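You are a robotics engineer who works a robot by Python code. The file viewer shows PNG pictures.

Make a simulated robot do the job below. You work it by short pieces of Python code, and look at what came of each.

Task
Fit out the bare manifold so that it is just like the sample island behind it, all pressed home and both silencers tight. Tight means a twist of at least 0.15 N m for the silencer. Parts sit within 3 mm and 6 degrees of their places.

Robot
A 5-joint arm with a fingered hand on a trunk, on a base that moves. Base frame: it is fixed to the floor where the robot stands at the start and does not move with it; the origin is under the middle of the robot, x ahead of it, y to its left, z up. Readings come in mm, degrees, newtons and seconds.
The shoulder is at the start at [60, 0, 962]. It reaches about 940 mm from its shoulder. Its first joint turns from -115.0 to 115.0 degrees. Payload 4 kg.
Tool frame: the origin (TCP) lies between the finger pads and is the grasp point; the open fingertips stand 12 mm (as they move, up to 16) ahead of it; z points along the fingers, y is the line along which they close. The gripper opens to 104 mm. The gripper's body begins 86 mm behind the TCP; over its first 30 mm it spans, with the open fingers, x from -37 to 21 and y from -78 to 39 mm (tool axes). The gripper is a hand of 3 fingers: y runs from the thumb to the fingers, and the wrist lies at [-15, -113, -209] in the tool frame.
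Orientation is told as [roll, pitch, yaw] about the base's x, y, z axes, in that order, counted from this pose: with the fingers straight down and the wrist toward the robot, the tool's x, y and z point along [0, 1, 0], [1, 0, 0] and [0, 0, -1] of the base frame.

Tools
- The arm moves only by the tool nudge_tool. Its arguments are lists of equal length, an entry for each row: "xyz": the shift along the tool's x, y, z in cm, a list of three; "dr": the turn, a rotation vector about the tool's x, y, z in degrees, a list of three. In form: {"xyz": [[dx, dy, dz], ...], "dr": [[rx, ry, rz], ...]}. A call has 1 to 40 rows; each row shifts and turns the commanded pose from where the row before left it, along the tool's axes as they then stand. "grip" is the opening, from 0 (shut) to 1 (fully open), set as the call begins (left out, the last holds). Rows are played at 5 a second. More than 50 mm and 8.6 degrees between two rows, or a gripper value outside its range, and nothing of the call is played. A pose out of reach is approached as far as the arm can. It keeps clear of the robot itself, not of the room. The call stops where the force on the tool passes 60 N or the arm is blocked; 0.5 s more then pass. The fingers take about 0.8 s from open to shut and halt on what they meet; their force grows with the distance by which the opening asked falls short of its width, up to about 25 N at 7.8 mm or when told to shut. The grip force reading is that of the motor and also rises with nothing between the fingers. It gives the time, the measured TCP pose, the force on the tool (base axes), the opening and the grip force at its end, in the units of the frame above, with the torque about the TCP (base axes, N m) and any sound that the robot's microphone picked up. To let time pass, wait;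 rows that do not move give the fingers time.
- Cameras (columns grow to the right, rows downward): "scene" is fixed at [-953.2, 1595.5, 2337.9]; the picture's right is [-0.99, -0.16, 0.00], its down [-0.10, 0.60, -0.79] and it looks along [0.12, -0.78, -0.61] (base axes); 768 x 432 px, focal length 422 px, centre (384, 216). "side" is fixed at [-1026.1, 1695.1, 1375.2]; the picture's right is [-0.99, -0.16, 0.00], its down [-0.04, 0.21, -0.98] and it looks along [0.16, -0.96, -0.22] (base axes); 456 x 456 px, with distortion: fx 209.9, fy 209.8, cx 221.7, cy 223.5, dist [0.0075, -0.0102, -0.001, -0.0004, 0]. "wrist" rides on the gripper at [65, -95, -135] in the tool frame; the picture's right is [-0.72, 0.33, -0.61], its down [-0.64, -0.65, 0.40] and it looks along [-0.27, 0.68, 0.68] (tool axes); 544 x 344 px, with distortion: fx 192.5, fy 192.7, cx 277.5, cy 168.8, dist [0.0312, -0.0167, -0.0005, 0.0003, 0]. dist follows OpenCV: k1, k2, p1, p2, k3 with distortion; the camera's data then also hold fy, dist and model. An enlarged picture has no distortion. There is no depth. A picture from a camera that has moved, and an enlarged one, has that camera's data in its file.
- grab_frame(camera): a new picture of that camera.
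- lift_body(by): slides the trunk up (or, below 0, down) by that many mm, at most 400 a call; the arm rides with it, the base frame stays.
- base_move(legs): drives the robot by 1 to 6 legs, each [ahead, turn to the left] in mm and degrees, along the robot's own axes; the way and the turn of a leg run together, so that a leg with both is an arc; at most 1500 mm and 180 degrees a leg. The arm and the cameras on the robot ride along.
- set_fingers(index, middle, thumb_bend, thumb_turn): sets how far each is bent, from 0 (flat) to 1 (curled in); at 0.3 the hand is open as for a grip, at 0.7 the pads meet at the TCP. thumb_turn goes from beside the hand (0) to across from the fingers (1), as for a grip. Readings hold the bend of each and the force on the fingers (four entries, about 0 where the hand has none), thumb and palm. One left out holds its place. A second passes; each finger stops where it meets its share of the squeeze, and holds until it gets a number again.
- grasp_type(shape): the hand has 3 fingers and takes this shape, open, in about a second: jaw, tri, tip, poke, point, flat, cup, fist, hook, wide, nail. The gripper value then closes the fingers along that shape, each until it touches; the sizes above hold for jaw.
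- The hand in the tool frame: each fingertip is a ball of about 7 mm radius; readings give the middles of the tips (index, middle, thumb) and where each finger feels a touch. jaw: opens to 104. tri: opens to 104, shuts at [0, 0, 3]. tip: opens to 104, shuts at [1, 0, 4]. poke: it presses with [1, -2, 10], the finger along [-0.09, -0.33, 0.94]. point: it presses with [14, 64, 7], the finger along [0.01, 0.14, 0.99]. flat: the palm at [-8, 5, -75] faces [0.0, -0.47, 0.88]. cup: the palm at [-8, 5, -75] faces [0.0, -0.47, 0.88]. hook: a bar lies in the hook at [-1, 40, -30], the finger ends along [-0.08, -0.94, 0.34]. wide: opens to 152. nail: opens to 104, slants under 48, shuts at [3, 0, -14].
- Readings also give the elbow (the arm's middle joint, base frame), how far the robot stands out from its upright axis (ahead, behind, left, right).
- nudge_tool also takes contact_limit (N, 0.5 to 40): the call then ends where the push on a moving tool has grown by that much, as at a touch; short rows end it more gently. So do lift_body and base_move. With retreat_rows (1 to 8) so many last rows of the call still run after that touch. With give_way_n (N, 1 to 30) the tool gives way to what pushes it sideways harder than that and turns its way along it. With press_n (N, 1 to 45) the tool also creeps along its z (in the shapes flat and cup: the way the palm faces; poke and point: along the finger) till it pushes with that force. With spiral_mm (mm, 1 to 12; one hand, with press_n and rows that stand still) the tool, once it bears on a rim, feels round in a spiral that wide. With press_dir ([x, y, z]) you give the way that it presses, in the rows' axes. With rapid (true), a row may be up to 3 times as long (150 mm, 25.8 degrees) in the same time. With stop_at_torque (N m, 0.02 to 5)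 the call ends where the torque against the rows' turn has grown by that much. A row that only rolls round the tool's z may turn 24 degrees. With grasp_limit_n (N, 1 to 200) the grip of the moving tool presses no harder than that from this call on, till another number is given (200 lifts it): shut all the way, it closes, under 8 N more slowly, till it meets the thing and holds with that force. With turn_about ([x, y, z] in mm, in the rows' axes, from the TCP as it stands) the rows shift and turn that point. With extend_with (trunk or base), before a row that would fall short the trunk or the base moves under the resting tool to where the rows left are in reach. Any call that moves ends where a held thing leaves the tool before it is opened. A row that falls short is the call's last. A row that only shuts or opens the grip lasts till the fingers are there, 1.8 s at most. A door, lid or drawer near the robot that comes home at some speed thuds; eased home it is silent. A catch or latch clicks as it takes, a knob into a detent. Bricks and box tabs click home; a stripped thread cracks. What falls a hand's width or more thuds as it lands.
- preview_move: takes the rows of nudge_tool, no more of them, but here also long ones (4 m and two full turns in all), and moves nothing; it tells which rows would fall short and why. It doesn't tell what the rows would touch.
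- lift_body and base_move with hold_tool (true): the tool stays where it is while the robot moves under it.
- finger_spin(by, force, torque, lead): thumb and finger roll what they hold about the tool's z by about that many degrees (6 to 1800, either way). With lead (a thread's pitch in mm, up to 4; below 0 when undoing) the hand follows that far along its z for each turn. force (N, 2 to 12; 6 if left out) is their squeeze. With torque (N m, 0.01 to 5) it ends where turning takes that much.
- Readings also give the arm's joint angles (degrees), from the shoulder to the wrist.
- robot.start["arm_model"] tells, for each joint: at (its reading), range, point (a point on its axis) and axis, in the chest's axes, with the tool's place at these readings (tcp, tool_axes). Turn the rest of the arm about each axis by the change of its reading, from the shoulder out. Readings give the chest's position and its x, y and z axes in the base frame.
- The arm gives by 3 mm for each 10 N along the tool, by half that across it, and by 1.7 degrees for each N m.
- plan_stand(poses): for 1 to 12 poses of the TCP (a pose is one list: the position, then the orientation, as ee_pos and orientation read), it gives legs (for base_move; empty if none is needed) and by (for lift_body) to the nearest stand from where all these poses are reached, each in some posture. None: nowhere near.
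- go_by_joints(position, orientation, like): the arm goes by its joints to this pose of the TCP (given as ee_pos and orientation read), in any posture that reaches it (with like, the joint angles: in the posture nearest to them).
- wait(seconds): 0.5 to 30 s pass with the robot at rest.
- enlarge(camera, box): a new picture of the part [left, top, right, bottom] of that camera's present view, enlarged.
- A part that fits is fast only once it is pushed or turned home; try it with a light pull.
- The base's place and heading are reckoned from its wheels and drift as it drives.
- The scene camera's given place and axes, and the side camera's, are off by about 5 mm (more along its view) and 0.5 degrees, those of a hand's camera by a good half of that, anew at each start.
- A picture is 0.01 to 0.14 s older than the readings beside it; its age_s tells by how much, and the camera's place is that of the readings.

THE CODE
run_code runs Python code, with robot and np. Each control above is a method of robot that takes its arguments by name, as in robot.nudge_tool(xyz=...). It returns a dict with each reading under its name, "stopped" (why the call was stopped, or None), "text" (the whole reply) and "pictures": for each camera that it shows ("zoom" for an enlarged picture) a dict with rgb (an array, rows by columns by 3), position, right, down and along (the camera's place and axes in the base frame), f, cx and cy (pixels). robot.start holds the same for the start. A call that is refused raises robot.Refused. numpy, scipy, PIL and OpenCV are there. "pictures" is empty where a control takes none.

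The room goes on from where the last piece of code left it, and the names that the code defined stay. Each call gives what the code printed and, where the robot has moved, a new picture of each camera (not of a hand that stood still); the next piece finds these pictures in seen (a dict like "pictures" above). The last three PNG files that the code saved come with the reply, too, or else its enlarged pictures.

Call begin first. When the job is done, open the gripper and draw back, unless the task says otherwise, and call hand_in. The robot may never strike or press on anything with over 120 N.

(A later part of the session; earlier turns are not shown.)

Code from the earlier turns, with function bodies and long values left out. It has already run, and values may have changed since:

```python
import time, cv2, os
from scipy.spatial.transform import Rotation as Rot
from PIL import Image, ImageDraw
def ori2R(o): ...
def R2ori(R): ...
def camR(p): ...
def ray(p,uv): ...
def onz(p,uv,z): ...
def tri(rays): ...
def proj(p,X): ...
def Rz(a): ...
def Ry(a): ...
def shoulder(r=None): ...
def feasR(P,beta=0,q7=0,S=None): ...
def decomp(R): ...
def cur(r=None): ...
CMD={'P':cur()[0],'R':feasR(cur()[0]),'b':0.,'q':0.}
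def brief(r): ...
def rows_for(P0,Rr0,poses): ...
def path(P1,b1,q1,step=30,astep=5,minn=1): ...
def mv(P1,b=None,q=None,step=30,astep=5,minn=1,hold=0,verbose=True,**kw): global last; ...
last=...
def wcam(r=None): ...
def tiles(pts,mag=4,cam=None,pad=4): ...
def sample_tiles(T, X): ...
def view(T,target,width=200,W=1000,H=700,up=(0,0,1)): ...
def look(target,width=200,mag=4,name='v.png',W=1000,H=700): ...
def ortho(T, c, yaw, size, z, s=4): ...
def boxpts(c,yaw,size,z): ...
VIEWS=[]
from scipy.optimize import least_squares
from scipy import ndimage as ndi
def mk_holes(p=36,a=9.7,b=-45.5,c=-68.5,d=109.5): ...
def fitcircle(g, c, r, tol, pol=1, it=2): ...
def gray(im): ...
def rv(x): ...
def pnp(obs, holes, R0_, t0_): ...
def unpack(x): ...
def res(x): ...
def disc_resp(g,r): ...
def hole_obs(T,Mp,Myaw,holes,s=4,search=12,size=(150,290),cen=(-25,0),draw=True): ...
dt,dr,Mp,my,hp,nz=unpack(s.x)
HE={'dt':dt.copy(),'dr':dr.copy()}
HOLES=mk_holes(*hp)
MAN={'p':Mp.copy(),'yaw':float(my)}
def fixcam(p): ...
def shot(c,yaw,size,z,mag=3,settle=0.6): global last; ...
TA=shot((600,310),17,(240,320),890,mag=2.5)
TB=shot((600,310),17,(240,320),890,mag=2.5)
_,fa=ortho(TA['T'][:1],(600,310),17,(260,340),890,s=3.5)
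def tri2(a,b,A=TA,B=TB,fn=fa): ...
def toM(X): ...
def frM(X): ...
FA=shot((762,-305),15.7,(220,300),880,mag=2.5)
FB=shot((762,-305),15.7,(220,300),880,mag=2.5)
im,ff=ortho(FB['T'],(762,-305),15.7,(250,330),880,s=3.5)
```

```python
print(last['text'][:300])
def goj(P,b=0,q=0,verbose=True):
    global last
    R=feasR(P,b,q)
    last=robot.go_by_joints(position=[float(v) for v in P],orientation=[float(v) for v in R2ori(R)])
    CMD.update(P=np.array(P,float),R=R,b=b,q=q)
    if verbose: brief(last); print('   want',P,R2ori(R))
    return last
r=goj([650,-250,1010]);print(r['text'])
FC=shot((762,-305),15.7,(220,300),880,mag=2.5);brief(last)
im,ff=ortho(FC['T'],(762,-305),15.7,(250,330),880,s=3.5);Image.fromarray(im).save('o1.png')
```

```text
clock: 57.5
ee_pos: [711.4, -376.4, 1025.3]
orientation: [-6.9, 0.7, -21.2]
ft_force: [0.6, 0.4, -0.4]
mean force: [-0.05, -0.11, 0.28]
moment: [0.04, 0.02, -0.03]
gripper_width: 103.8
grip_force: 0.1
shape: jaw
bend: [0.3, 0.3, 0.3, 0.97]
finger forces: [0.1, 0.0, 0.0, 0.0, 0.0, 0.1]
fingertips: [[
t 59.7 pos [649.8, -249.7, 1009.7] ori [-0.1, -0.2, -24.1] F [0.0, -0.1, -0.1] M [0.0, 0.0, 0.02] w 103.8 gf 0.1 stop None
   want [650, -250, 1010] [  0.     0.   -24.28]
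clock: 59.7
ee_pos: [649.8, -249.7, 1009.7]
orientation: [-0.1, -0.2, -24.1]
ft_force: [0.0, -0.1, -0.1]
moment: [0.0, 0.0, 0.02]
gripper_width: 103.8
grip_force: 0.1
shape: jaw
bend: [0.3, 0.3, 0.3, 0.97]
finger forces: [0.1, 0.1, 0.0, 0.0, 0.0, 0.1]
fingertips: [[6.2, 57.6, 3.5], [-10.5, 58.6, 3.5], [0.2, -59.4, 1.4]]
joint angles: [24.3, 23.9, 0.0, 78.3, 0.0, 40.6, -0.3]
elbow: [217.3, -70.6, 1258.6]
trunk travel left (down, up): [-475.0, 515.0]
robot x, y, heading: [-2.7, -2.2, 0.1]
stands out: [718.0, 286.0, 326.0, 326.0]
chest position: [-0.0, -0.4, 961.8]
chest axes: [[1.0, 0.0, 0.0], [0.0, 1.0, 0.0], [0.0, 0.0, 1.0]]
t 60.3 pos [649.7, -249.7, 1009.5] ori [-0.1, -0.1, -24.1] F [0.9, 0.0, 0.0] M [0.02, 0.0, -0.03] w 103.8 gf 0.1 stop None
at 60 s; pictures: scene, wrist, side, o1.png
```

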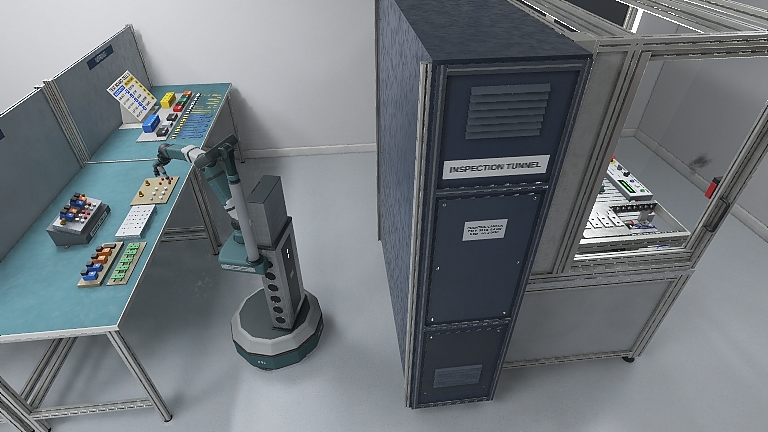

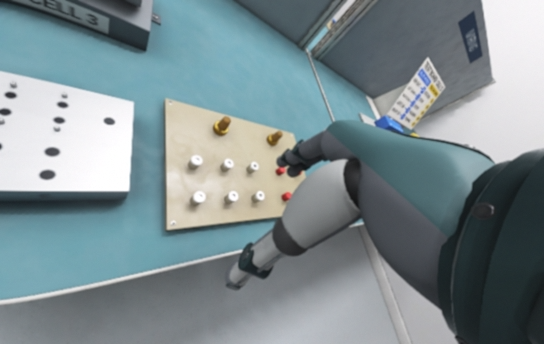

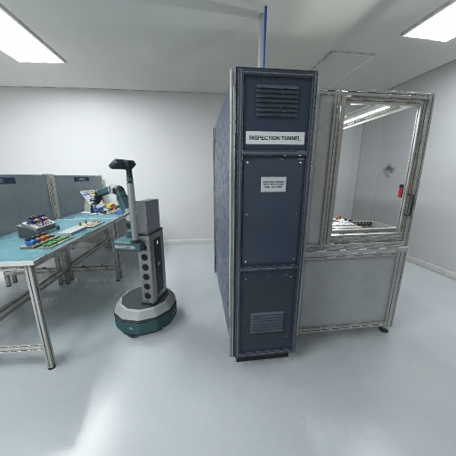

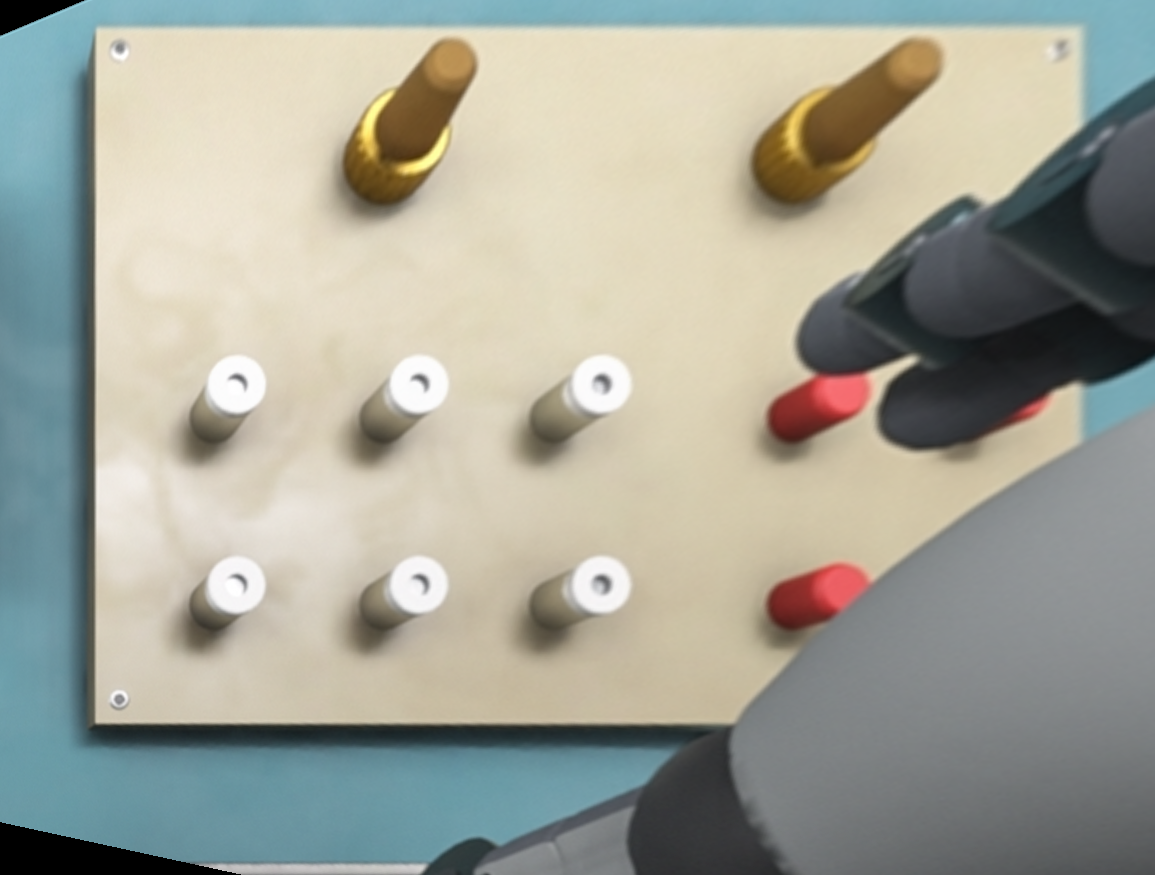

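```python
def tri3(uvs,Vs=(FA,FB,FC),fn=ff):
    rs=[]
    for V,uv in zip(Vs,uvs):
        if uv is None: continue
        o=V['T'][0]['position'];d=fn(*uv)-o;rs.append((o,d/np.linalg.norm(d)))
    return tri(rs)
for n,u in [('scr BL',(None,(134,45),(120,48))),('scr BR',((1072,47),(1072,45),(1061,48))),('corner BR',((1097,25),(1095,22),(1084,26))),('corner BL',(None,(111,22),(96,28))),
 ('f b1',((214,379),(220,387),(237,384))),('f b2',((397,379),(402,387),(419,384))),('f b3',((579,379),(583,387),(602,383))),
 ('f f1',((214,579),(220,586),(236,585))),('f f2',((397,579),(401,587),(419,585))),('f f3',((579,579),(583,587),(602,584))),
 ('p b1',((829,387),(831,392),None)),('p f1',((829,585),(830,589),(845,588))),('p b2',((1009,387),(1010,392),None)),('p f2',((1009,585),(1010,589),None)),
 ('s1 top',((398,50),(405,72),(453,61))),('s2 top',((865,52),(868,73),(918,60))),('s1 ring',((397,132),(401,134),(404,130)))]:
    X,e=tri3(u);print(n,X,toM(X),e)
for sh in ['tip','nail','tri']:
    r=robot.grasp_type(shape=sh);last=r;print(sh,r['fingertips'],r['gripper_width'],r['bend'])
    for g in (0.55,0.25,0.13,0):
        r=robot.nudge_tool(xyz=[[0,0,0]]*2,dr=[[0,0,0]]*2,grip=g);print('  ',g,r['fingertips'],r['gripper_width'],r['bend'],r['grip_force'])
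    if sh!='tri':
        r=robot.nudge_tool(xyz=[[0,0,0]]*2,dr=[[0,0,0]]*2,grip=0.2)
        look(cur()[0]+[0,0,15],110,4,sh+'.png',800,600)
r=robot.grasp_type(shape='jaw');last=r
for g in (0.8,0.65,0.55,0.25,0.13):
    r=robot.nudge_tool(xyz=[[0,0,0]]*2,dr=[[0,0,0]]*2,grip=g);print('  ',g,r['fingertips'],r['gripper_width'],r['bend'],r['grip_force'])
last=r
v=look(cur()[0]+[0,0,15],110,4,'jaw.png',800,600)
```

```text
scr BL [ 841.39 -148.99  871.6 ] [  69.94 -182.52  -19.46] [0.13, 0.13]
scr BR [ 913.27 -413.27  874.62] [  67.71 -456.39  -16.44] [0.27, 0.22, 0.19]
corner BR [ 922.27 -418.67  873.83] [  74.92 -464.02  -17.23] [0.26, 0.12, 0.21]
corner BL [ 846.4  -140.42  870.66] [  77.08 -175.62  -20.4 ] [0.16, 0.16]
f b1 [ 744.18 -204.92  890.92] [ -38.77 -210.09   -0.14] [0.6, 0.59, 0.41]
f b2 [ 757.82 -253.04  890.72] [ -38.64 -260.1    -0.34] [0.51, 0.49, 0.41]
f b3 [ 771.04 -300.9   891.35] [ -38.85 -309.76    0.29] [0.33, 0.34, 0.27]
f f1 [ 691.56 -219.62  890.33] [ -93.41 -210.02   -0.73] [0.65, 0.67, 0.66]
f f2 [ 704.84 -267.79  890.89] [ -93.64 -259.99   -0.17] [0.47, 0.39, 0.59]
f f3 [ 718.28 -315.73  891.34] [ -93.66 -309.78    0.28] [0.38, 0.37, 0.43]
p b1 [ 790.05 -368.15  887.81] [ -38.73 -379.64   -3.26] [0.12, 0.12]
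p f1 [ 737.02 -382.86  887.98] [ -93.76 -379.47   -3.08] [0.03, 0.38, 0.37]
p b2 [ 803.82 -416.33  887.35] [ -38.49 -429.75   -3.71] [0.01, 0.01]
p f2 [ 751.55 -431.91  886.07] [ -93.03 -430.63   -4.99] [0.03, 0.03]
s1 top [ 830.14 -232.82  906.35] [  36.45 -260.18   15.29] [0.57, 0.37, 0.61]
s2 top [ 862.93 -348.39  905.8 ] [  36.79 -380.32   14.74] [0.27, 0.02, 0.28]
s1 ring [ 830.12 -232.76  882.78] [  36.45 -260.12   -8.29] [0.49, 0.59, 0.39]
tip [[-0.1, 58.4, 2.6], [-9.1, -3.4, -43.5], [0.2, -59.4, 1.4]] 97.3 [0.31, 0.9, 0.3, 0.97]
   0.55 [[0.2, 35.4, 3.6], [-8.8, -3.6, -47.5], [-0.1, -35.6, 3.8]] 57.1 [0.48, 0.93, 0.47, 1.0] 0.0
   0.25 [[-0.4, 20.4, 4.6], [-8.8, -3.6, -47.5], [0.3, -21.0, 3.0]] 24.8 [0.6, 0.93, 0.6, 1.0] 0.1
   0.13 [[-0.2, 14.3, 4.0], [-8.8, -3.6, -47.5], [0.5, -15.4, 2.6]] 13.1 [0.64, 0.93, 0.65, 1.0] 0.0
   0 [[1.8, 2.9, 4.0], [-9.2, -3.3, -50.6], [-3.3, -3.4, 2.8]] 0.2 [0.7, 0.96, 0.7, 1.0] 24.6
nail [[0.1, 56.7, 2.0], [-8.2, -3.9, -46.9], [0.2, -57.3, 2.8]] 91.2 [0.32, 0.93, 0.34, 0.98]
   0.55 [[0.2, 35.7, -6.7], [-8.2, -3.9, -46.9], [-0.1, -36.7, -7.9]] 57.5 [0.52, 0.93, 0.38, 1.0] 0.0
   0.25 [[2.0, 19.7, -13.6], [-9.0, -3.7, -47.8], [1.3, -20.8, -14.9]] 25.9 [0.71, 0.93, 0.5, 1.0] 0.1
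   0.13 [[3.2, 14.6, -14.2], [-9.2, -2.8, -47.3], [1.7, -15.6, -15.1]] 14.1 [0.73, 0.93, 0.5, 1.0] 0.1
   0 [[4.8, 1.6, -15.7], [-9.4, -4.3, -52.3], [2.7, -7.1, -16.2]] 0.0 [0.77, 0.97, 1.0, 1.0] 24.7
tri [[6.9, 56.1, 3.3], [-8.7, 52.2, 4.7], [0.9, -56.6, 2.0]] 97.9 [0.33, 0.35, 0.32, 0.97]
   0.55 [[8.4, 36.2, 3.2], [-8.7, 35.8, 4.0], [-0.6, -36.0, 2.5]] 57.0 [0.48, 0.48, 0.48, 1.0] 0.0
   0.25 [[7.8, 20.4, 4.1], [-8.5, 19.6, 4.1], [0.1, -19.6, 2.6]] 23.3 [0.6, 0.6, 0.61, 1.0] 0.1
   0.13 [[9.2, 12.9, 3.0], [-8.9, 12.4, 3.6], [0.1, -9.4, 2.0]] 13.3 [0.66, 0.67, 0.65, 1.0] 0.0
   0 [[9.0, 3.8, 3.5], [-8.3, -1.0, 0.7], [1.2, 1.7, 1.1]] 0.2 [0.7, 0.73, 0.7, 1.0] 25.3
   0.8 [[5.4, 47.7, 4.1], [-11.4, 49.6, 3.9], [0.3, -48.5, 3.2]] 84.1 [0.38, 0.38, 0.37, 0.98] 0.1
   0.65 [[5.3, 42.0, 5.0], [-11.3, 40.6, 3.1], [-0.2, -40.8, 2.1]] 69.5 [0.44, 0.44, 0.43, 0.99] 0.1
   0.55 [[5.9, 35.7, 3.6], [-11.0, 36.1, 3.9], [0.2, -36.8, 2.8]] 57.3 [0.48, 0.48, 0.48, 1.0] 0.1
   0.25 [[6.8, 17.9, 3.9], [-10.4, 19.3, 3.7], [0.4, -19.0, 3.0]] 24.6 [0.62, 0.61, 0.6, 1.0] 0.0
   0.13 [[6.5, 14.6, 4.8], [-10.1, 14.6, 3.5], [-0.3, -14.2, 1.9]] 15.1 [0.65, 0.65, 0.64, 1.0] 0.1
at 89 s; pictures: scene, wrist, side, tip.png, nail.png, jaw.png
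```

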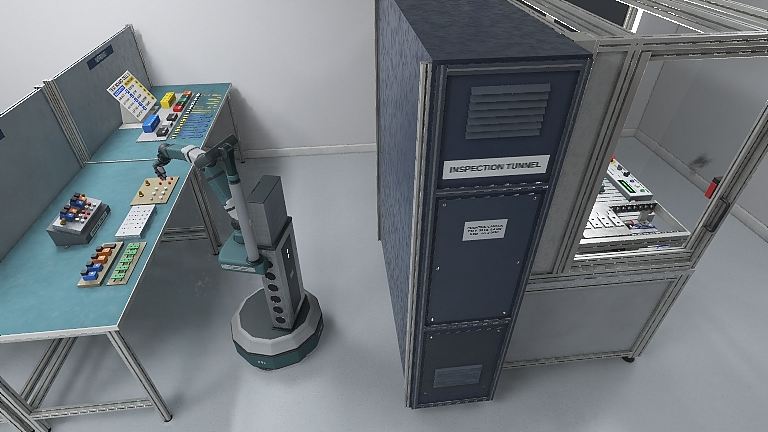

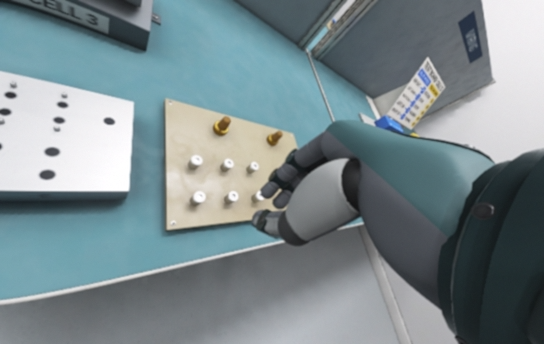

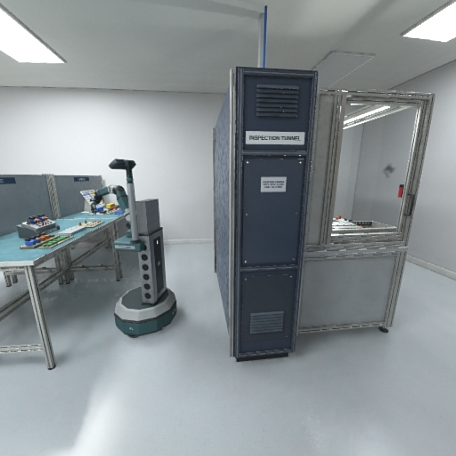

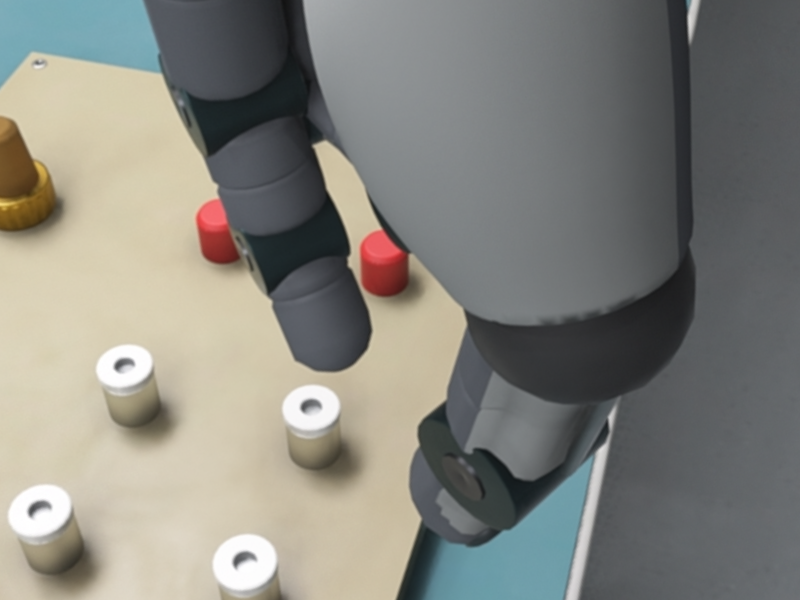

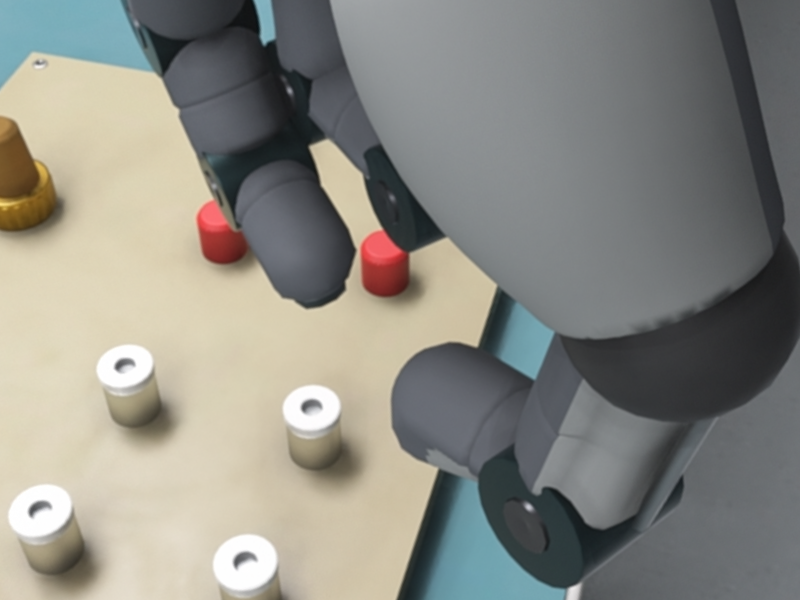

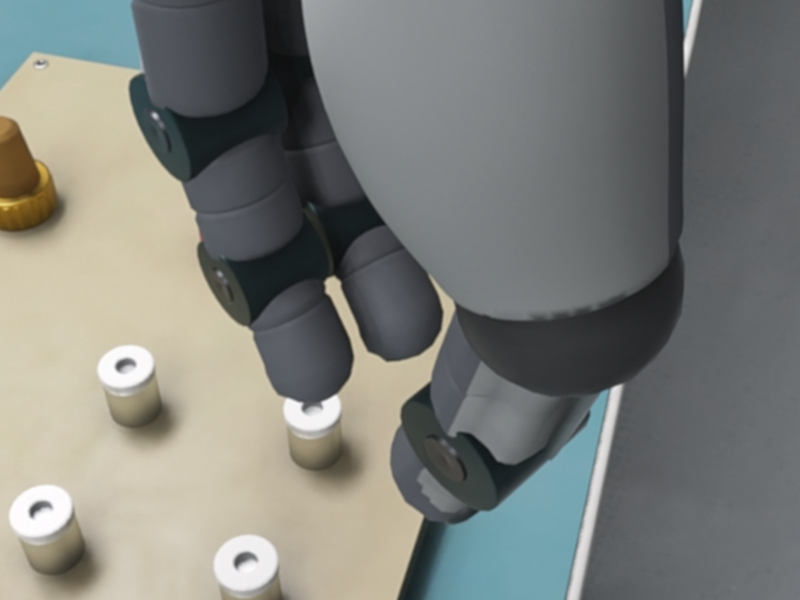

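```python
def baseM(r=None):
    r=r or last
    s=toM(shoulder(r));c=toM(r['chest position']);return c[:2],s[:2],r['robot x, y, heading'][2]-MAN['yaw']
print(baseM())
r=robot.nudge_tool(xyz=[[0,0,0]],dr=[[0,0,0]],grip=0.75);last=r
mv([560,-300,1050]);mv([330,-430,1050]);mv([75,-500,1050])
print(last['joint angles'],last['stands out'])
r=robot.base_move(legs=[[0,15.6],[90,0]]);last=r;brief(r);print(r['robot x, y, heading'],r['chest position'],baseM())
r=robot.base_move(legs=[[0,90-baseM()[2]]]);last=r;print(r['text']);print(baseM())
```

```text
(array([-699.97,  187.96]), array([-642.18,  171.84]), -15.581329023923264)
t 91.5 pos [559.8, -299.1, 1049.5] ori [0.1, -0.3, -32.4] F [-0.3, 0.0, -0.3] M [0.01, 0.0, 0.02] w 78.0 gf 0.0 stop None
t 93.8 pos [329.8, -430.5, 1049.3] ori [0.0, 0.0, -59.4] F [0.4, -0.8, -1.1] M [0.0, 0.02, -0.03] w 78.1 gf 0.0 stop None
t 96.2 pos [74.4, -499.4, 1049.7] ori [0.2, 0.2, -90.3] F [-0.1, -0.3, 0.2] M [0.0, 0.02, -0.01] w 78.1 gf 0.1 stop None
[90.1, -0.8, 0.0, 103.6, 0.0, 40.4, 0.3] [286.0, 286.0, 326.0, 573.0]
t 98.4 pos [293.0, -436.1, 1050.1] ori [0.1, 0.2, -74.7] F [0.8, -0.1, 0.5] M [-0.03, 0.03, 0.04] w 78.1 gf 0.0 stop None
[85.6, 27.9, 15.6] [86.1, 24.3, 961.0] (array([-610.4 ,  188.47]), array([-550.4 ,  188.38]), -0.08132902392326358)
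clock: 102.5
ee_pos: [551.6, 219.8, 1049.4]
orientation: [0.1, 0.2, 14.2]
ft_force: [-0.1, -0.7, 0.3]
moment: [0.05, -0.01, -0.02]
gripper_width: 78.1
grip_force: 0.1
shape: jaw
bend: [0.4, 0.4, 0.4, 0.99]
finger forces: [0.0, 0.0, 0.0, 0.1, 0.0, 0.0]
fingertips: [[6.0, 45.1, 4.2], [-11.1, 45.6, 4.8], [-0.4, -47.0, 3.2]]
joint angles: [90.2, -0.8, 0.0, 103.8, 0.0, 40.2, 0.1]
elbow: [102.5, 92.4, 1300.0]
trunk travel left (down, up): [-475.0, 515.0]
robot x, y, heading: [89.1, 24.4, 104.4]
stands out: [286.0, 286.0, 326.0, 573.0]
chest position: [85.6, 24.1, 961.1]
chest axes: [[-0.2487, 0.9686, 0.0001], [-0.9686, -0.2487, 0.0], [0.0, -0.0001, 1.0]]
(array([-610.94,  188.41]), array([-609.59,  248.4 ]), 88.71867097607674)
at 103 s; pictures: scene, wrist, side
```

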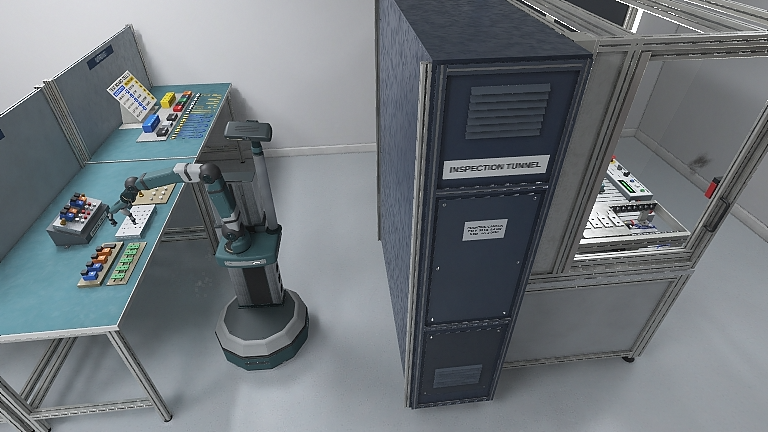

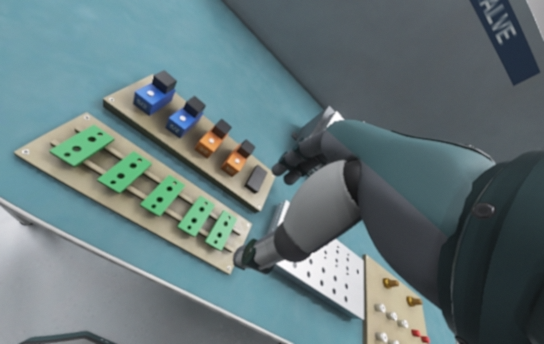

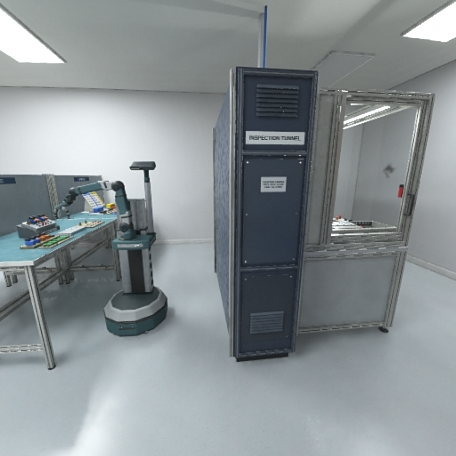

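```python
def heading(r=None):
    a=(r or last)['chest axes'][0];return np.degrees(np.arctan2(a[1],a[0]))
def shoulder(r=None):
    r=r or last
    return np.array(r['chest position'])+Rz(heading(r))@np.array([60,0,0.])
def baseM(r=None):
    r=r or last
    return toM(r['chest position'])[:2],toM(shoulder(r))[:2],heading(r)-MAN['yaw']
def seg(a,b,n=None,m=1.0,step=1.5):
    a=np.array(a,float);b=np.array(b,float);L=np.linalg.norm(b-a);t=(b-a)/L
    n=n or max(2,int((L-2*m)/step));s=np.linspace(m,L-m,n)
    return np.c_[a+s[:,None]*t,np.tile(t,(n,1))]
def circ(c,r,n=20,a0=0,a1=360):
    th=np.radians(np.linspace(a0,a1,n,endpoint=False))
    return np.c_[c[0]+r*np.cos(th),c[1]+r*np.sin(th),np.full(n,c[2]),-np.sin(th),np.cos(th),np.zeros(n)]
def rect(hx,hy,z,cx=0,cy=0,**k):
    c=[(cx-hx,cy-hy,z),(cx+hx,cy-hy,z),(cx+hx,cy+hy,z),(cx-hx,cy+hy,z)]
    return np.vstack([seg(c[i],c[(i+1)%4],**k) for i in range(4)])
def pj(v,X):
    Y=(X-v['position'])@v['_R'];return np.c_[v['f']*Y[:,0]/Y[:,2]+v['cx'],v['f']*Y[:,1]/Y[:,2]+v['cy']]
def prep(v,sig=1.2):
    if '_gx' in v: return
    v['_R']=camR(v);I=np.sqrt(v['rgb'].astype(np.float32)+8)*16
    v['_gx']=np.stack([ndi.gaussian_filter(I[...,k],sig,order=(0,1)) for k in range(3)],-1)
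    v['_gy']=np.stack([ndi.gaussian_filter(I[...,k],sig,order=(1,0)) for k in range(3)],-1)
    v['_ok']=(ndi.minimum_filter(v['rgb'].max(2),7)>0).astype(np.float32)
def grad_at(v,U,N):
    sh=U.shape[:-1];mx=(U[...,0]-.5).astype(np.float32).reshape(sh[0],-1);my_=(U[...,1]-.5).astype(np.float32).reshape(sh[0],-1)
    gx=cv2.remap(v['_gx'],mx,my_,cv2.INTER_LINEAR);gy=cv2.remap(v['_gy'],mx,my_,cv2.INTER_LINEAR);ok=cv2.remap(v['_ok'],mx,my_,cv2.INTER_LINEAR)
    g=gx*N[:,None,0,None]+gy*N[:,None,1,None];gt=-gx*N[:,None,1,None]+gy*N[:,None,0,None]
    return (np.clip(np.linalg.norm(g,axis=-1)-0.7*np.linalg.norm(gt,axis=-1),0,None)*ok).reshape(sh)
def projm(v,E,R,t):
    X=E[:,:3]@R.T+t;U=pj(v,X);D=pj(v,X+0.1*E[:,3:6]@R.T)-U;D/=np.linalg.norm(D,axis=1)[:,None]
    return U,np.c_[-D[:,1],D[:,0]]
def edgefit(v,E,R,t,sig=(5,5,.01,.01,.01,3),coarse=5,yaws=(0,),name=None,cap=8,ranges=(0.9,0.6,0.45,0.35),Rp=None):
    prep(v);t=np.array(t,float);R=np.array(R);ppm=v['f']/np.linalg.norm(t-v['position']);t_in,R_in=t.copy(),R.copy();sig=np.array(sig,float)
    Rp=Rz(MAN['yaw']) if Rp is None else Rp
    if coarse:
        best=None;dd=np.arange(-coarse*ppm,coarse*ppm+.1,1.5);O=np.stack(np.meshgrid(dd,dd),-1).reshape(-1,2)
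        for yw in yaws:
            U,N=projm(v,E,Rz(yw)@R,t)
            sc=np.concatenate([np.minimum(grad_at(v,U[:,None]+O[None,i:i+20000],N),cap).sum(0) for i in range(0,len(O),20000)]);k=sc.argmax()
            if best is None or sc[k]>best[0]: best=(sc[k],yw,O[k])
        R=Rz(best[1])@R;t=onz(v,pj(v,t[None])[0]+best[2],t[2])
    def pose(x): return Rp@rv(x[3:])@Rp.T@R_in,t_in+Rp@x[:3]
    x=np.r_[Rp.T@(t-t_in),np.degrees(Rot.from_matrix(Rp.T@R@R_in.T@Rp).as_rotvec())]
    for rg in ranges:
        U,N=projm(v,E,*pose(x));ss=np.arange(-rg*ppm-1,rg*ppm+1.01,0.25)
        g=grad_at(v,U[:,None]+ss[None,:,None]*N[:,None],N);g=ndi.gaussian_filter1d(g,2,axis=1,mode='nearest')
        j=(g*np.exp(-.5*(ss/(rg*ppm*1.2))**2)).argmax(1)
        for _ in range(8):
            jj=np.clip(j[:,None]+[0,-1,1],0,len(ss)-1);j=jj[np.arange(len(j)),g[np.arange(len(j))[:,None],jj].argmax(1)]
        st=g[np.arange(len(j)),j];ok=(j>0)&(j<len(ss)-1)&(st>1.0);w=np.sqrt(np.minimum(st,cap)/cap)*ok
        Q=U+ss[j][:,None]*N
        def f(x):
            R_,t_=pose(x);e=((pj(v,E[:,:3]@R_.T+t_)-Q)*N).sum(1)/ppm/0.12
            return np.r_[np.sign(e)*np.sqrt(np.log1p(e*e))*w*0.5,x/sig]
        s=least_squares(f,x,x_scale=np.minimum(sig,1));x=s.x
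    R,t=pose(x);U,N=projm(v,E,R,t);e=((U-Q)*N).sum(1)/ppm;inl=ok&(np.abs(e)<0.25)
    if name:
        im=v['rgb'].copy()
        for u,i in zip(U,inl): cv2.circle(im,(int(u[0]),int(u[1])),1,(255,0,255) if i else (255,255,0),-1)
        v['ov']=im
        if name is not True: Image.fromarray(im).save(name)
    sd=np.sqrt(np.diag(np.linalg.inv(s.jac.T@s.jac)))
    return dict(R=R,t=t,x=x,inl=inl.mean(),rms=np.sqrt(np.mean(e[inl]**2)),sd=sd,e=e,ok=inl)
def yawof(R): return np.degrees(np.arctan2(R[1,0],R[0,0]))
def snap(target,width=110,mag=4,W=800,H=700,name=None,settle=0.5):
    global last
    if settle: last=robot.wait(seconds=settle)
    cam=wcam();o=cam['position'];a=np.array(target,float)-o;a/=np.linalg.norm(a)
    rt=np.cross(a,[0,0,1]);rt/=np.linalg.norm(rt);dn=np.cross(a,rt)
    pts=[np.array(target)+rt*i*width/2*.9+dn*j*width/2*H/W*.9 for i in(-1,0,1) for j in(-1,0,1)]
    T=[fixcam(t) for t in tiles(pts,mag,cam,pad=0)]; v=view(T,target,width,W,H); v['T']=T;v['r']=last;v['cmd']=dict(CMD)
    if name: Image.fromarray(v['rgb']).save(name)
    return v
def gmodel(hx=28.2,hy=14.15,px=21.75,pr=2.7,qx=10,qr=4.0):
    return np.vstack([rect(hx,hy,0),circ((px,0,0),pr,16),circ((-px,0,0),pr,16),circ((qx,0,0),qr,20),circ((-qx,0,0),qr,20)])
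GM=gmodel()
def slide(Ysh,turn=True):
    # drive along the bench so that the shoulder stands at Ysh (manifold frame)
    global last
    c,s,h=baseM();legs=[]
    if turn and abs(h-90)>1.5: legs.append([0,90-h])
    legs.append([float(Ysh-s[1]),0])
    P0,R0_=CMD['P'],CMD['R'];S0=np.array(last['chest position']);h0=heading()
    last=robot.base_move(legs=legs)
    D=Rz(heading()-h0);CMD['P']=np.array(last['chest position'])+D@(P0-S0);CMD['R']=D@R0_
    print('slide ->',baseM(),last['stopped'])
CMD.update(P=cur()[0],R=cur()[1])
slide(211)
goj(frM([-85,226,50]))
v=snap(frM([-83.2,224.5,-9]),110,3.5)
f=edgefit(v,GM,Rz(MAN['yaw']),frM([-83.2,224.5,-9]),coarse=12,yaws=(-2,0,2),name='o1.png');print(toM(f['t']),f['x'],f['inl'],f['rms'],len(v['T']))
```

```text
slide -> (array([-610.08,  149.64]), array([-608.76,  209.62]), np.float64(88.73706592880956)) None
t 104.6 pos [582.2, 202.7, 940.5] ori [-0.1, -0.1, 15.8] F [0.5, 0.1, -0.5] M [-0.02, -0.02, 0.02] w 78.1 gf 0.1 stop None
   want [581.8  202.44 941.06] [ 0.    0.   15.83]
[-84.08 232.04  -9.  ] [-0.88  7.54  0.   -0.   -0.    0.69] 0.9550561797752809 0.0840494681192131 2
at 105 s; pictures: scene, wrist, side, o1.png
```

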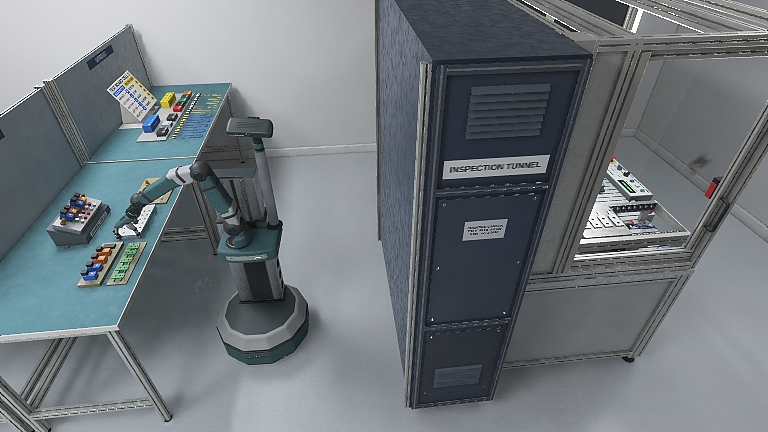

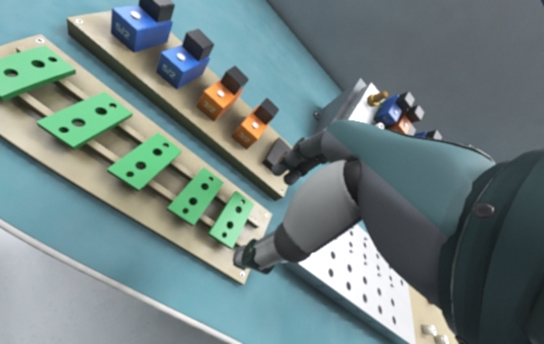

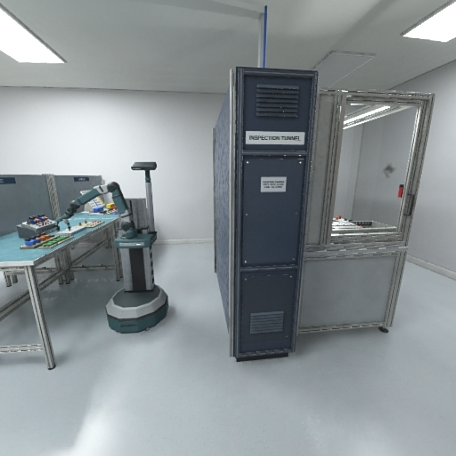

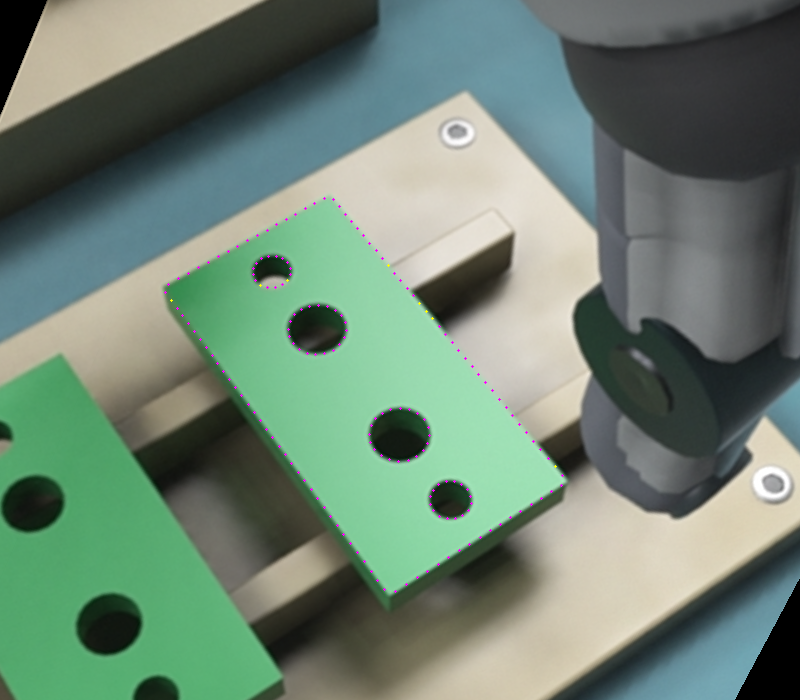

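```python
MAN0=dict(p=MAN['p'].copy(),yaw=MAN['yaw'])
def refine_dims(v,mk,p0,R,t,sig,steps=2):
    p=np.array(p0,float)
    for it in range(steps):
        f=edgefit(v,mk(*p),R,t,sig=sig,coarse=0);R,t=f['R'],f['t']
        E=mk(*p);U,N=projm(v,E,R,t);ppm=v['f']/np.linalg.norm(t-v['position']);Q=U-N*(f['e']*ppm)[:,None];ok=np.abs(f['e'])<0.4
        def g(x):
            E2=mk(*x[:len(p)])
            if len(E2)!=len(E): return np.ones(ok.sum())*10
            return ((pj(v,E2[:,:3]@R.T+t+np.r_[x[len(p):],0])-Q)*N).sum(1)[ok]/ppm
        s=least_squares(g,np.r_[p,0,0],loss='soft_l1',f_scale=0.1);p=s.x[:len(p)]
    return p,np.sqrt(np.mean(s.fun**2))
def gm2(hx,hy,px,pr,qx,qr):
    c=[(-hx,-hy,0),(hx,-hy,0),(hx,hy,0),(-hx,hy,0)]
    return np.vstack([seg(c[i],c[(i+1)%4],n=(20,40)[(i+1)%2]) for i in range(4)]+[circ((px,0,0),pr,16),circ((-px,0,0),pr,16),circ((qx,0,0),qr,20),circ((-qx,0,0),qr,20)])
print(refine_dims(v,gm2,[28.2,14.15,21.75,2.7,10,4],f['R'],f['t'],(5,5,.01,.01,.01,3)))
# pins: ortho crops of oblique and steep views using bundle-corrected cameras
def bcam(V,n):
    out=[]
    for c in V['T']:
        q=fixcam(c);R=rv(n[3:])@camR(q);q['position']=q['position']+n[:3];q['right'],q['down'],q['along']=R.T;out.append(q)
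    return out
ims=[]
for k in (5,9,1,0):
    T=bcam(VIEWS[k],nz[k]);vv=view(T,frM([0,74,3]),70,500,500);vv['_R']=camR(vv);im=vv['rgb'].copy()
    for sx in(-1,1):
        for z in (0,4,8,10):
            U=pj(vv,frM(circ((sx*22,73.82,z),2.0,8)[:,:3]))
            for u in U: cv2.circle(im,(int(u[0]),int(u[1])),0,(255,0,0) if z in(0,8) else (0,160,255),-1)
    ims.append(im)
Image.fromarray(np.vstack([np.hstack(ims[:2]),np.hstack(ims[2:])])).resize((1400,1400),Image.LANCZOS).save('o1.png')
```

```text
(array([28.28, 14.19, 21.63,  2.7 , 10.07,  3.98]), np.float64(0.07284795648330646))
at 105 s; pictures: o1.png
```

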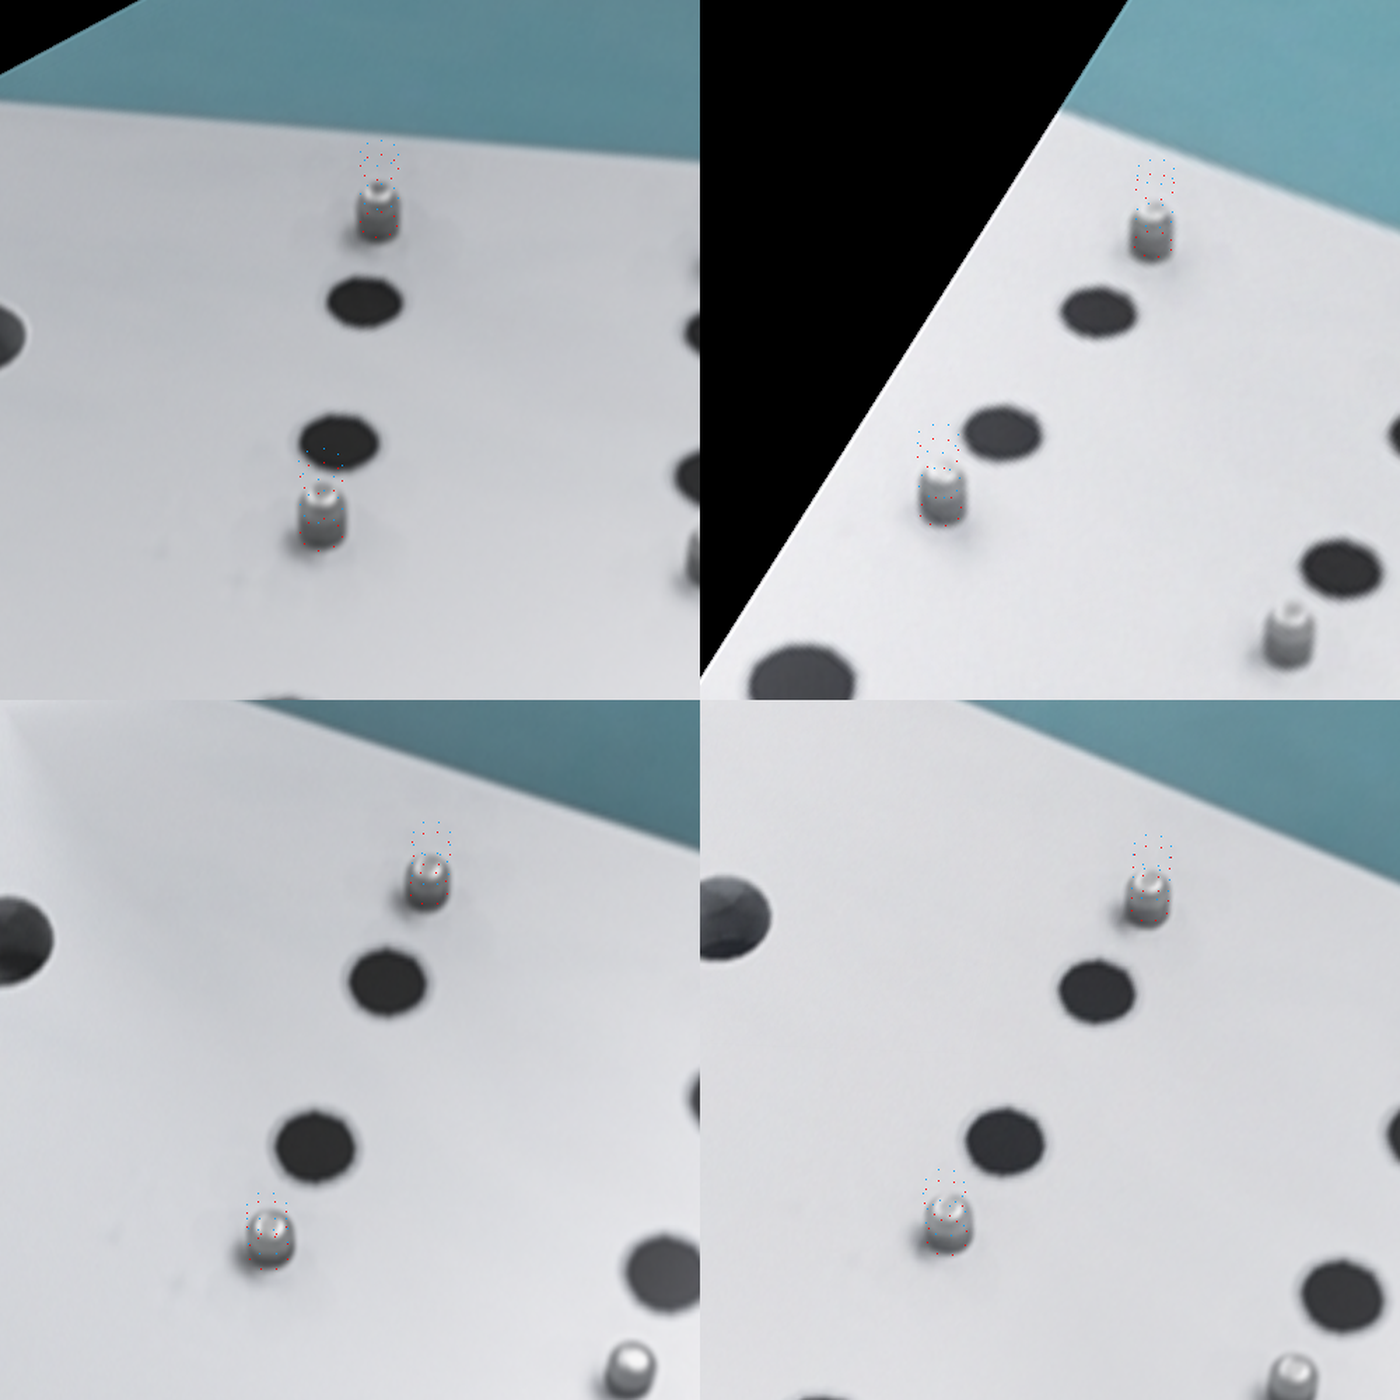

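```python
GM=gmodel(28.25,14.17,21.63,2.7,10.03,3.98)
def upd_from(tw,yw,pM):
    MAN['yaw']=float(yw);q=np.array(tw)-Rz(yw)@np.array(pM,float);MAN['p']=np.array([q[0],q[1],MAN['p'][2]])
upd_from(f['t'],yawof(f['R']),[-83.2,224.5,-9]);print(MAN)
def fitM(T,holes=None,search=8,sig=(10,10,0.8,.15,.15,2),name=None,update=True,at=(0,0,0)):
    holes=HOLES if holes is None else holes
    obs,im=hole_obs(T,MAN['p'],MAN['yaw'],holes,search=search)
    if name: Image.fromarray(im).save(name)
    if len(obs)<3: print('too few holes',len(obs));return None
    idx=[o[0] for o in obs];xy=np.array([o[1] for o in obs]);Rc=camR(T[0]);o=T[0]['position'];Rm=Rz(MAN['yaw']);at=np.array(at,float);p0=frM(at)
    def pose(x):
        R=Rm@rv(x[3:]);return R,p0+Rm@x[:3]-R@at
    def fr(x):
        R,t=pose(x);Y=(holes[idx,:3]@R.T+t-o)@Rc;e=((Y[:,:2]/Y[:,2:]-xy)/0.0005).ravel()
        return np.r_[np.sign(e)*np.sqrt(2*np.log1p(e*e/2)),x/np.array(sig)]
    s=least_squares(fr,np.zeros(6));s=least_squares(fr,s.x);R,t=pose(s.x)
    out=dict(R=R,t=t,x=s.x,n=len(obs),rms=np.sqrt(np.mean(s.fun[:-6]**2)),idx=idx)
    if update: upd_from(R@at+t,yawof(R),at)
    return out
def locM(c=(-25,0),size=(110,240),mag=2.5,settle=0.5,**k):
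    V=shot(frM([c[0],c[1],0]),MAN['yaw'],size,MAN['p'][2],mag=mag,settle=settle)
    m=fitM(V['T'],**k)
    if m: print('locM n',m['n'],'x',m['x'],'rms %.2f'%m['rms']);m['V']=V
    return m
mv(frM([-60,150,70]));mv(frM([-50,60,60]),grip=0.3)
m=locM(name='o1.png',c=(-25,40),size=(110,160))
mv(frM([-50,110,22]))
m=locM(c=(-25,70),size=(110,110),at=(-50,110,0))
brief(last);print(last['fingertips'],last['mean force'])
r=mv(frM([-50,110,6]),step=0.6,contact_limit=2.0);print(r['text'][:200])
last=robot.wait(seconds=0.6);print(toM(last['ee_pos']),last['mean force'],last['fingertips'],last['finger forces'])
m=locM(c=(-25,70),size=(110,110),at=(-50,110,0),sig=(10,10,5,.15,.15,2),update=False,settle=0)
```

```text
{'p': array([724.17,  16.56, 891.06]), 'yaw': 16.37356346029529}
t 106.3 pos [623.0, 144.6, 960.9] ori [0.0, 0.2, 8.7] F [-0.1, 0.6, -0.6] M [0.01, -0.01, 0.03] w 78.1 gf 0.0 stop None
t 107.8 pos [657.9, 59.5, 951.1] ori [0.1, -0.2, -0.2] F [-0.2, -0.1, -0.5] M [0.0, -0.01, -0.02] w 29.8 gf 0.1 stop None
locM n 12 x [ 0.51 -0.88 -0.27 -0.07  0.06  0.15] rms 0.44
t 109.4 pos [644.5, 108.2, 912.6] ori [-0.1, -0.2, 4.8] F [0.2, -0.4, -0.2] M [-0.01, -0.01, 0.01] w 29.7 gf 0.0 stop None
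locM n 8 x [-0.77  2.07 -0.47 -0.01  0.08 -0.09] rms 0.32
t 109.9 pos [644.6, 108.6, 912.8] ori [0.0, -0.2, 4.7] F [-0.2, 0.6, 0.0] M [0.0, -0.01, 0.03] w 29.7 gf 0.1 stop None
[[6.4, 22.1, 4.7], [-10.1, 23.2, 4.0], [-0.2, -23.4, 3.1]] [0.1, 0.27, 0.4]
t 114.3 pos [646.2, 110.0, 901.9] ori [0.0, -0.2, 4.8] F [0.0, -0.2, -0.4] M [0.02, -0.01, 0.03] w 29.9 gf 0.0 stop stopped in row 20: the force on the tool changed by as much as was asked; the commanded pose now lies on the row's line, as far along as the tool got
clock: 114.3
ee_pos: [646.2, 110.0, 901.9]
orientation: [0.0, -0.2, 4.8]
ft_force: [0.0, -0.2, -0.4]
moment: [0.02, -0.01, 0.03]
gripper_width: 29.9
grip_force: 0.0
shape: jaw
bend: [0.58, 0.58, 0.59,
[-47.92 110.56  10.84] [0.24, 0.28, 0.38] [[6.4, 22.1, 4.7], [-10.1, 23.2, 4.0], [-0.5, -23.4, 3.2]] [0.0, 0.0, 0.1, 0.1, 0.6, 0.1]
locM n 7 x [-0.35 -0.97  0.99 -0.09  0.11  0.02] rms 0.46
at 115 s; pictures: scene, wrist, side, o1.png
```

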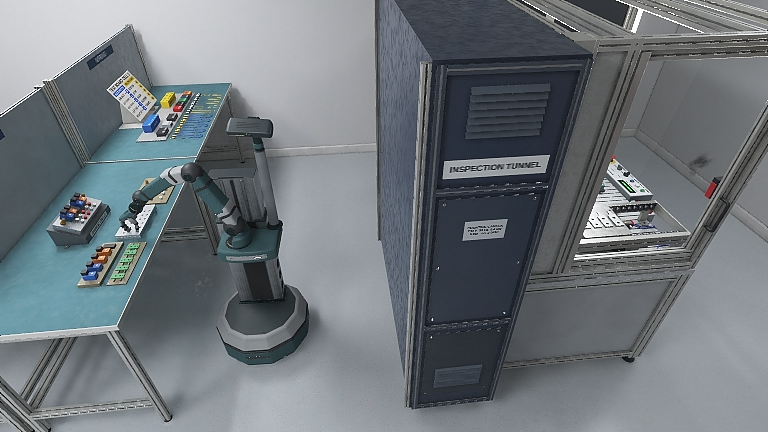

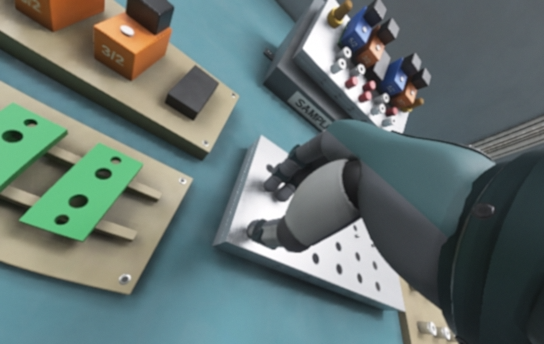

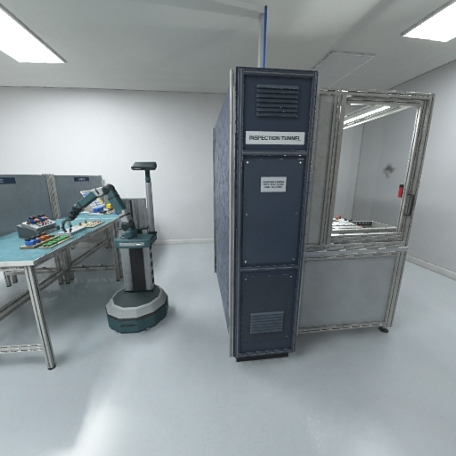

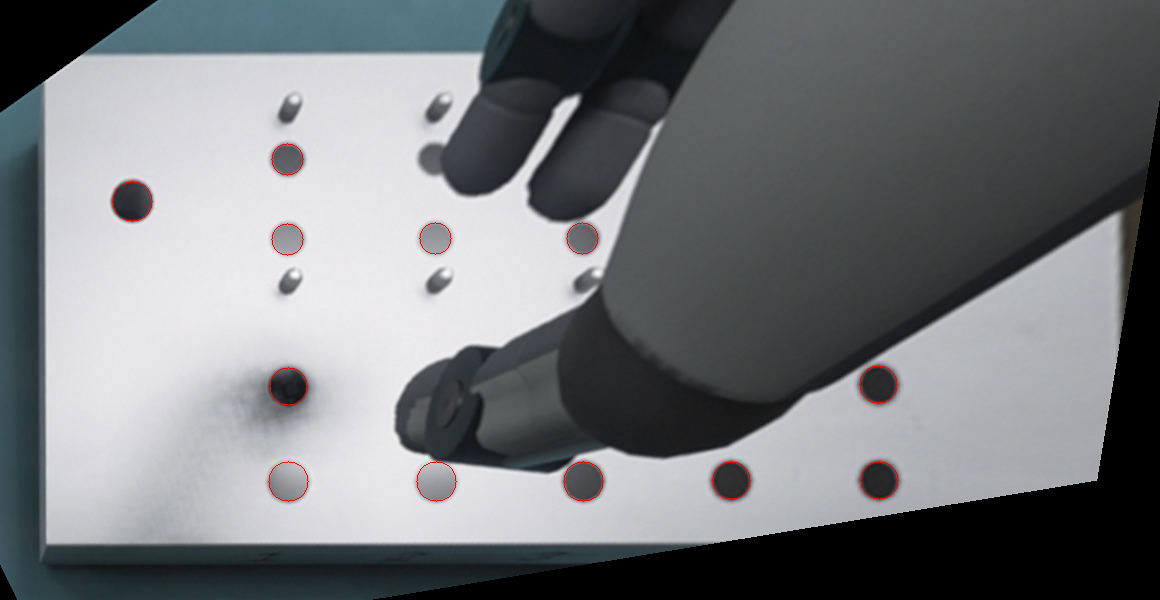

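```python
mv(frM([-50,110,50]),step=10)
for k in range(3):
    last=robot.wait(seconds=0.5);g=robot.grab_frame(camera='wrist');c=g['pictures']['wrist']
    print([k for k in g.keys()][:6], g.get('ee_pos'),last['ee_pos'],c['position'])
    P,R=cur();print('  ',R.T@(c['position']-P))
print(g['text'])
Ms=[];ps=[]
for V in VIEWS:
    P,R=cur(V['r']);c=V['cam'];ps.append(R.T@(c['position']-P));Ms.append(R.T@camR(c))
print(np.mean(ps,0),np.std(ps,0));Mm=Rot.from_matrix(np.array(Ms)).mean();print(Mm.as_matrix().round(4).tolist(),np.degrees((Mm.inv()*Rot.from_matrix(np.array(Ms))).as_rotvec()).std(0))
```

```text
t 116.0 pos [643.9, 108.9, 942.2] ori [0.1, 0.3, 4.8] F [0.3, 0.8, 0.6] M [-0.02, 0.01, 0.01] w 30.5 gf 0.0 stop None
['stopped', 'text', 'taken', 'pictures'] None [643.9, 108.9, 942.0] [ 546.1  165.5 1077.5]
   [  64.82  -93.43 -134.9 ]
['stopped', 'text', 'taken', 'pictures'] None [643.9, 108.9, 941.9] [ 546.1  165.5 1077.4]
   [  64.82  -93.43 -134.9 ]
['stopped', 'text', 'taken', 'pictures'] None [643.9, 108.9, 941.9] [ 546.1  165.5 1077.4]
   [  64.82  -93.43 -134.9 ]
taken
[  64.5   -94.85 -134.13] [0.73 0.85 0.76]
[[-0.7193, -0.6407, -0.2686], [0.326, -0.6527, 0.6839], [-0.6135, 0.4043, 0.6784]] [0.09 0.07 0.09]
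at 118 s; pictures: scene, wrist, side
```

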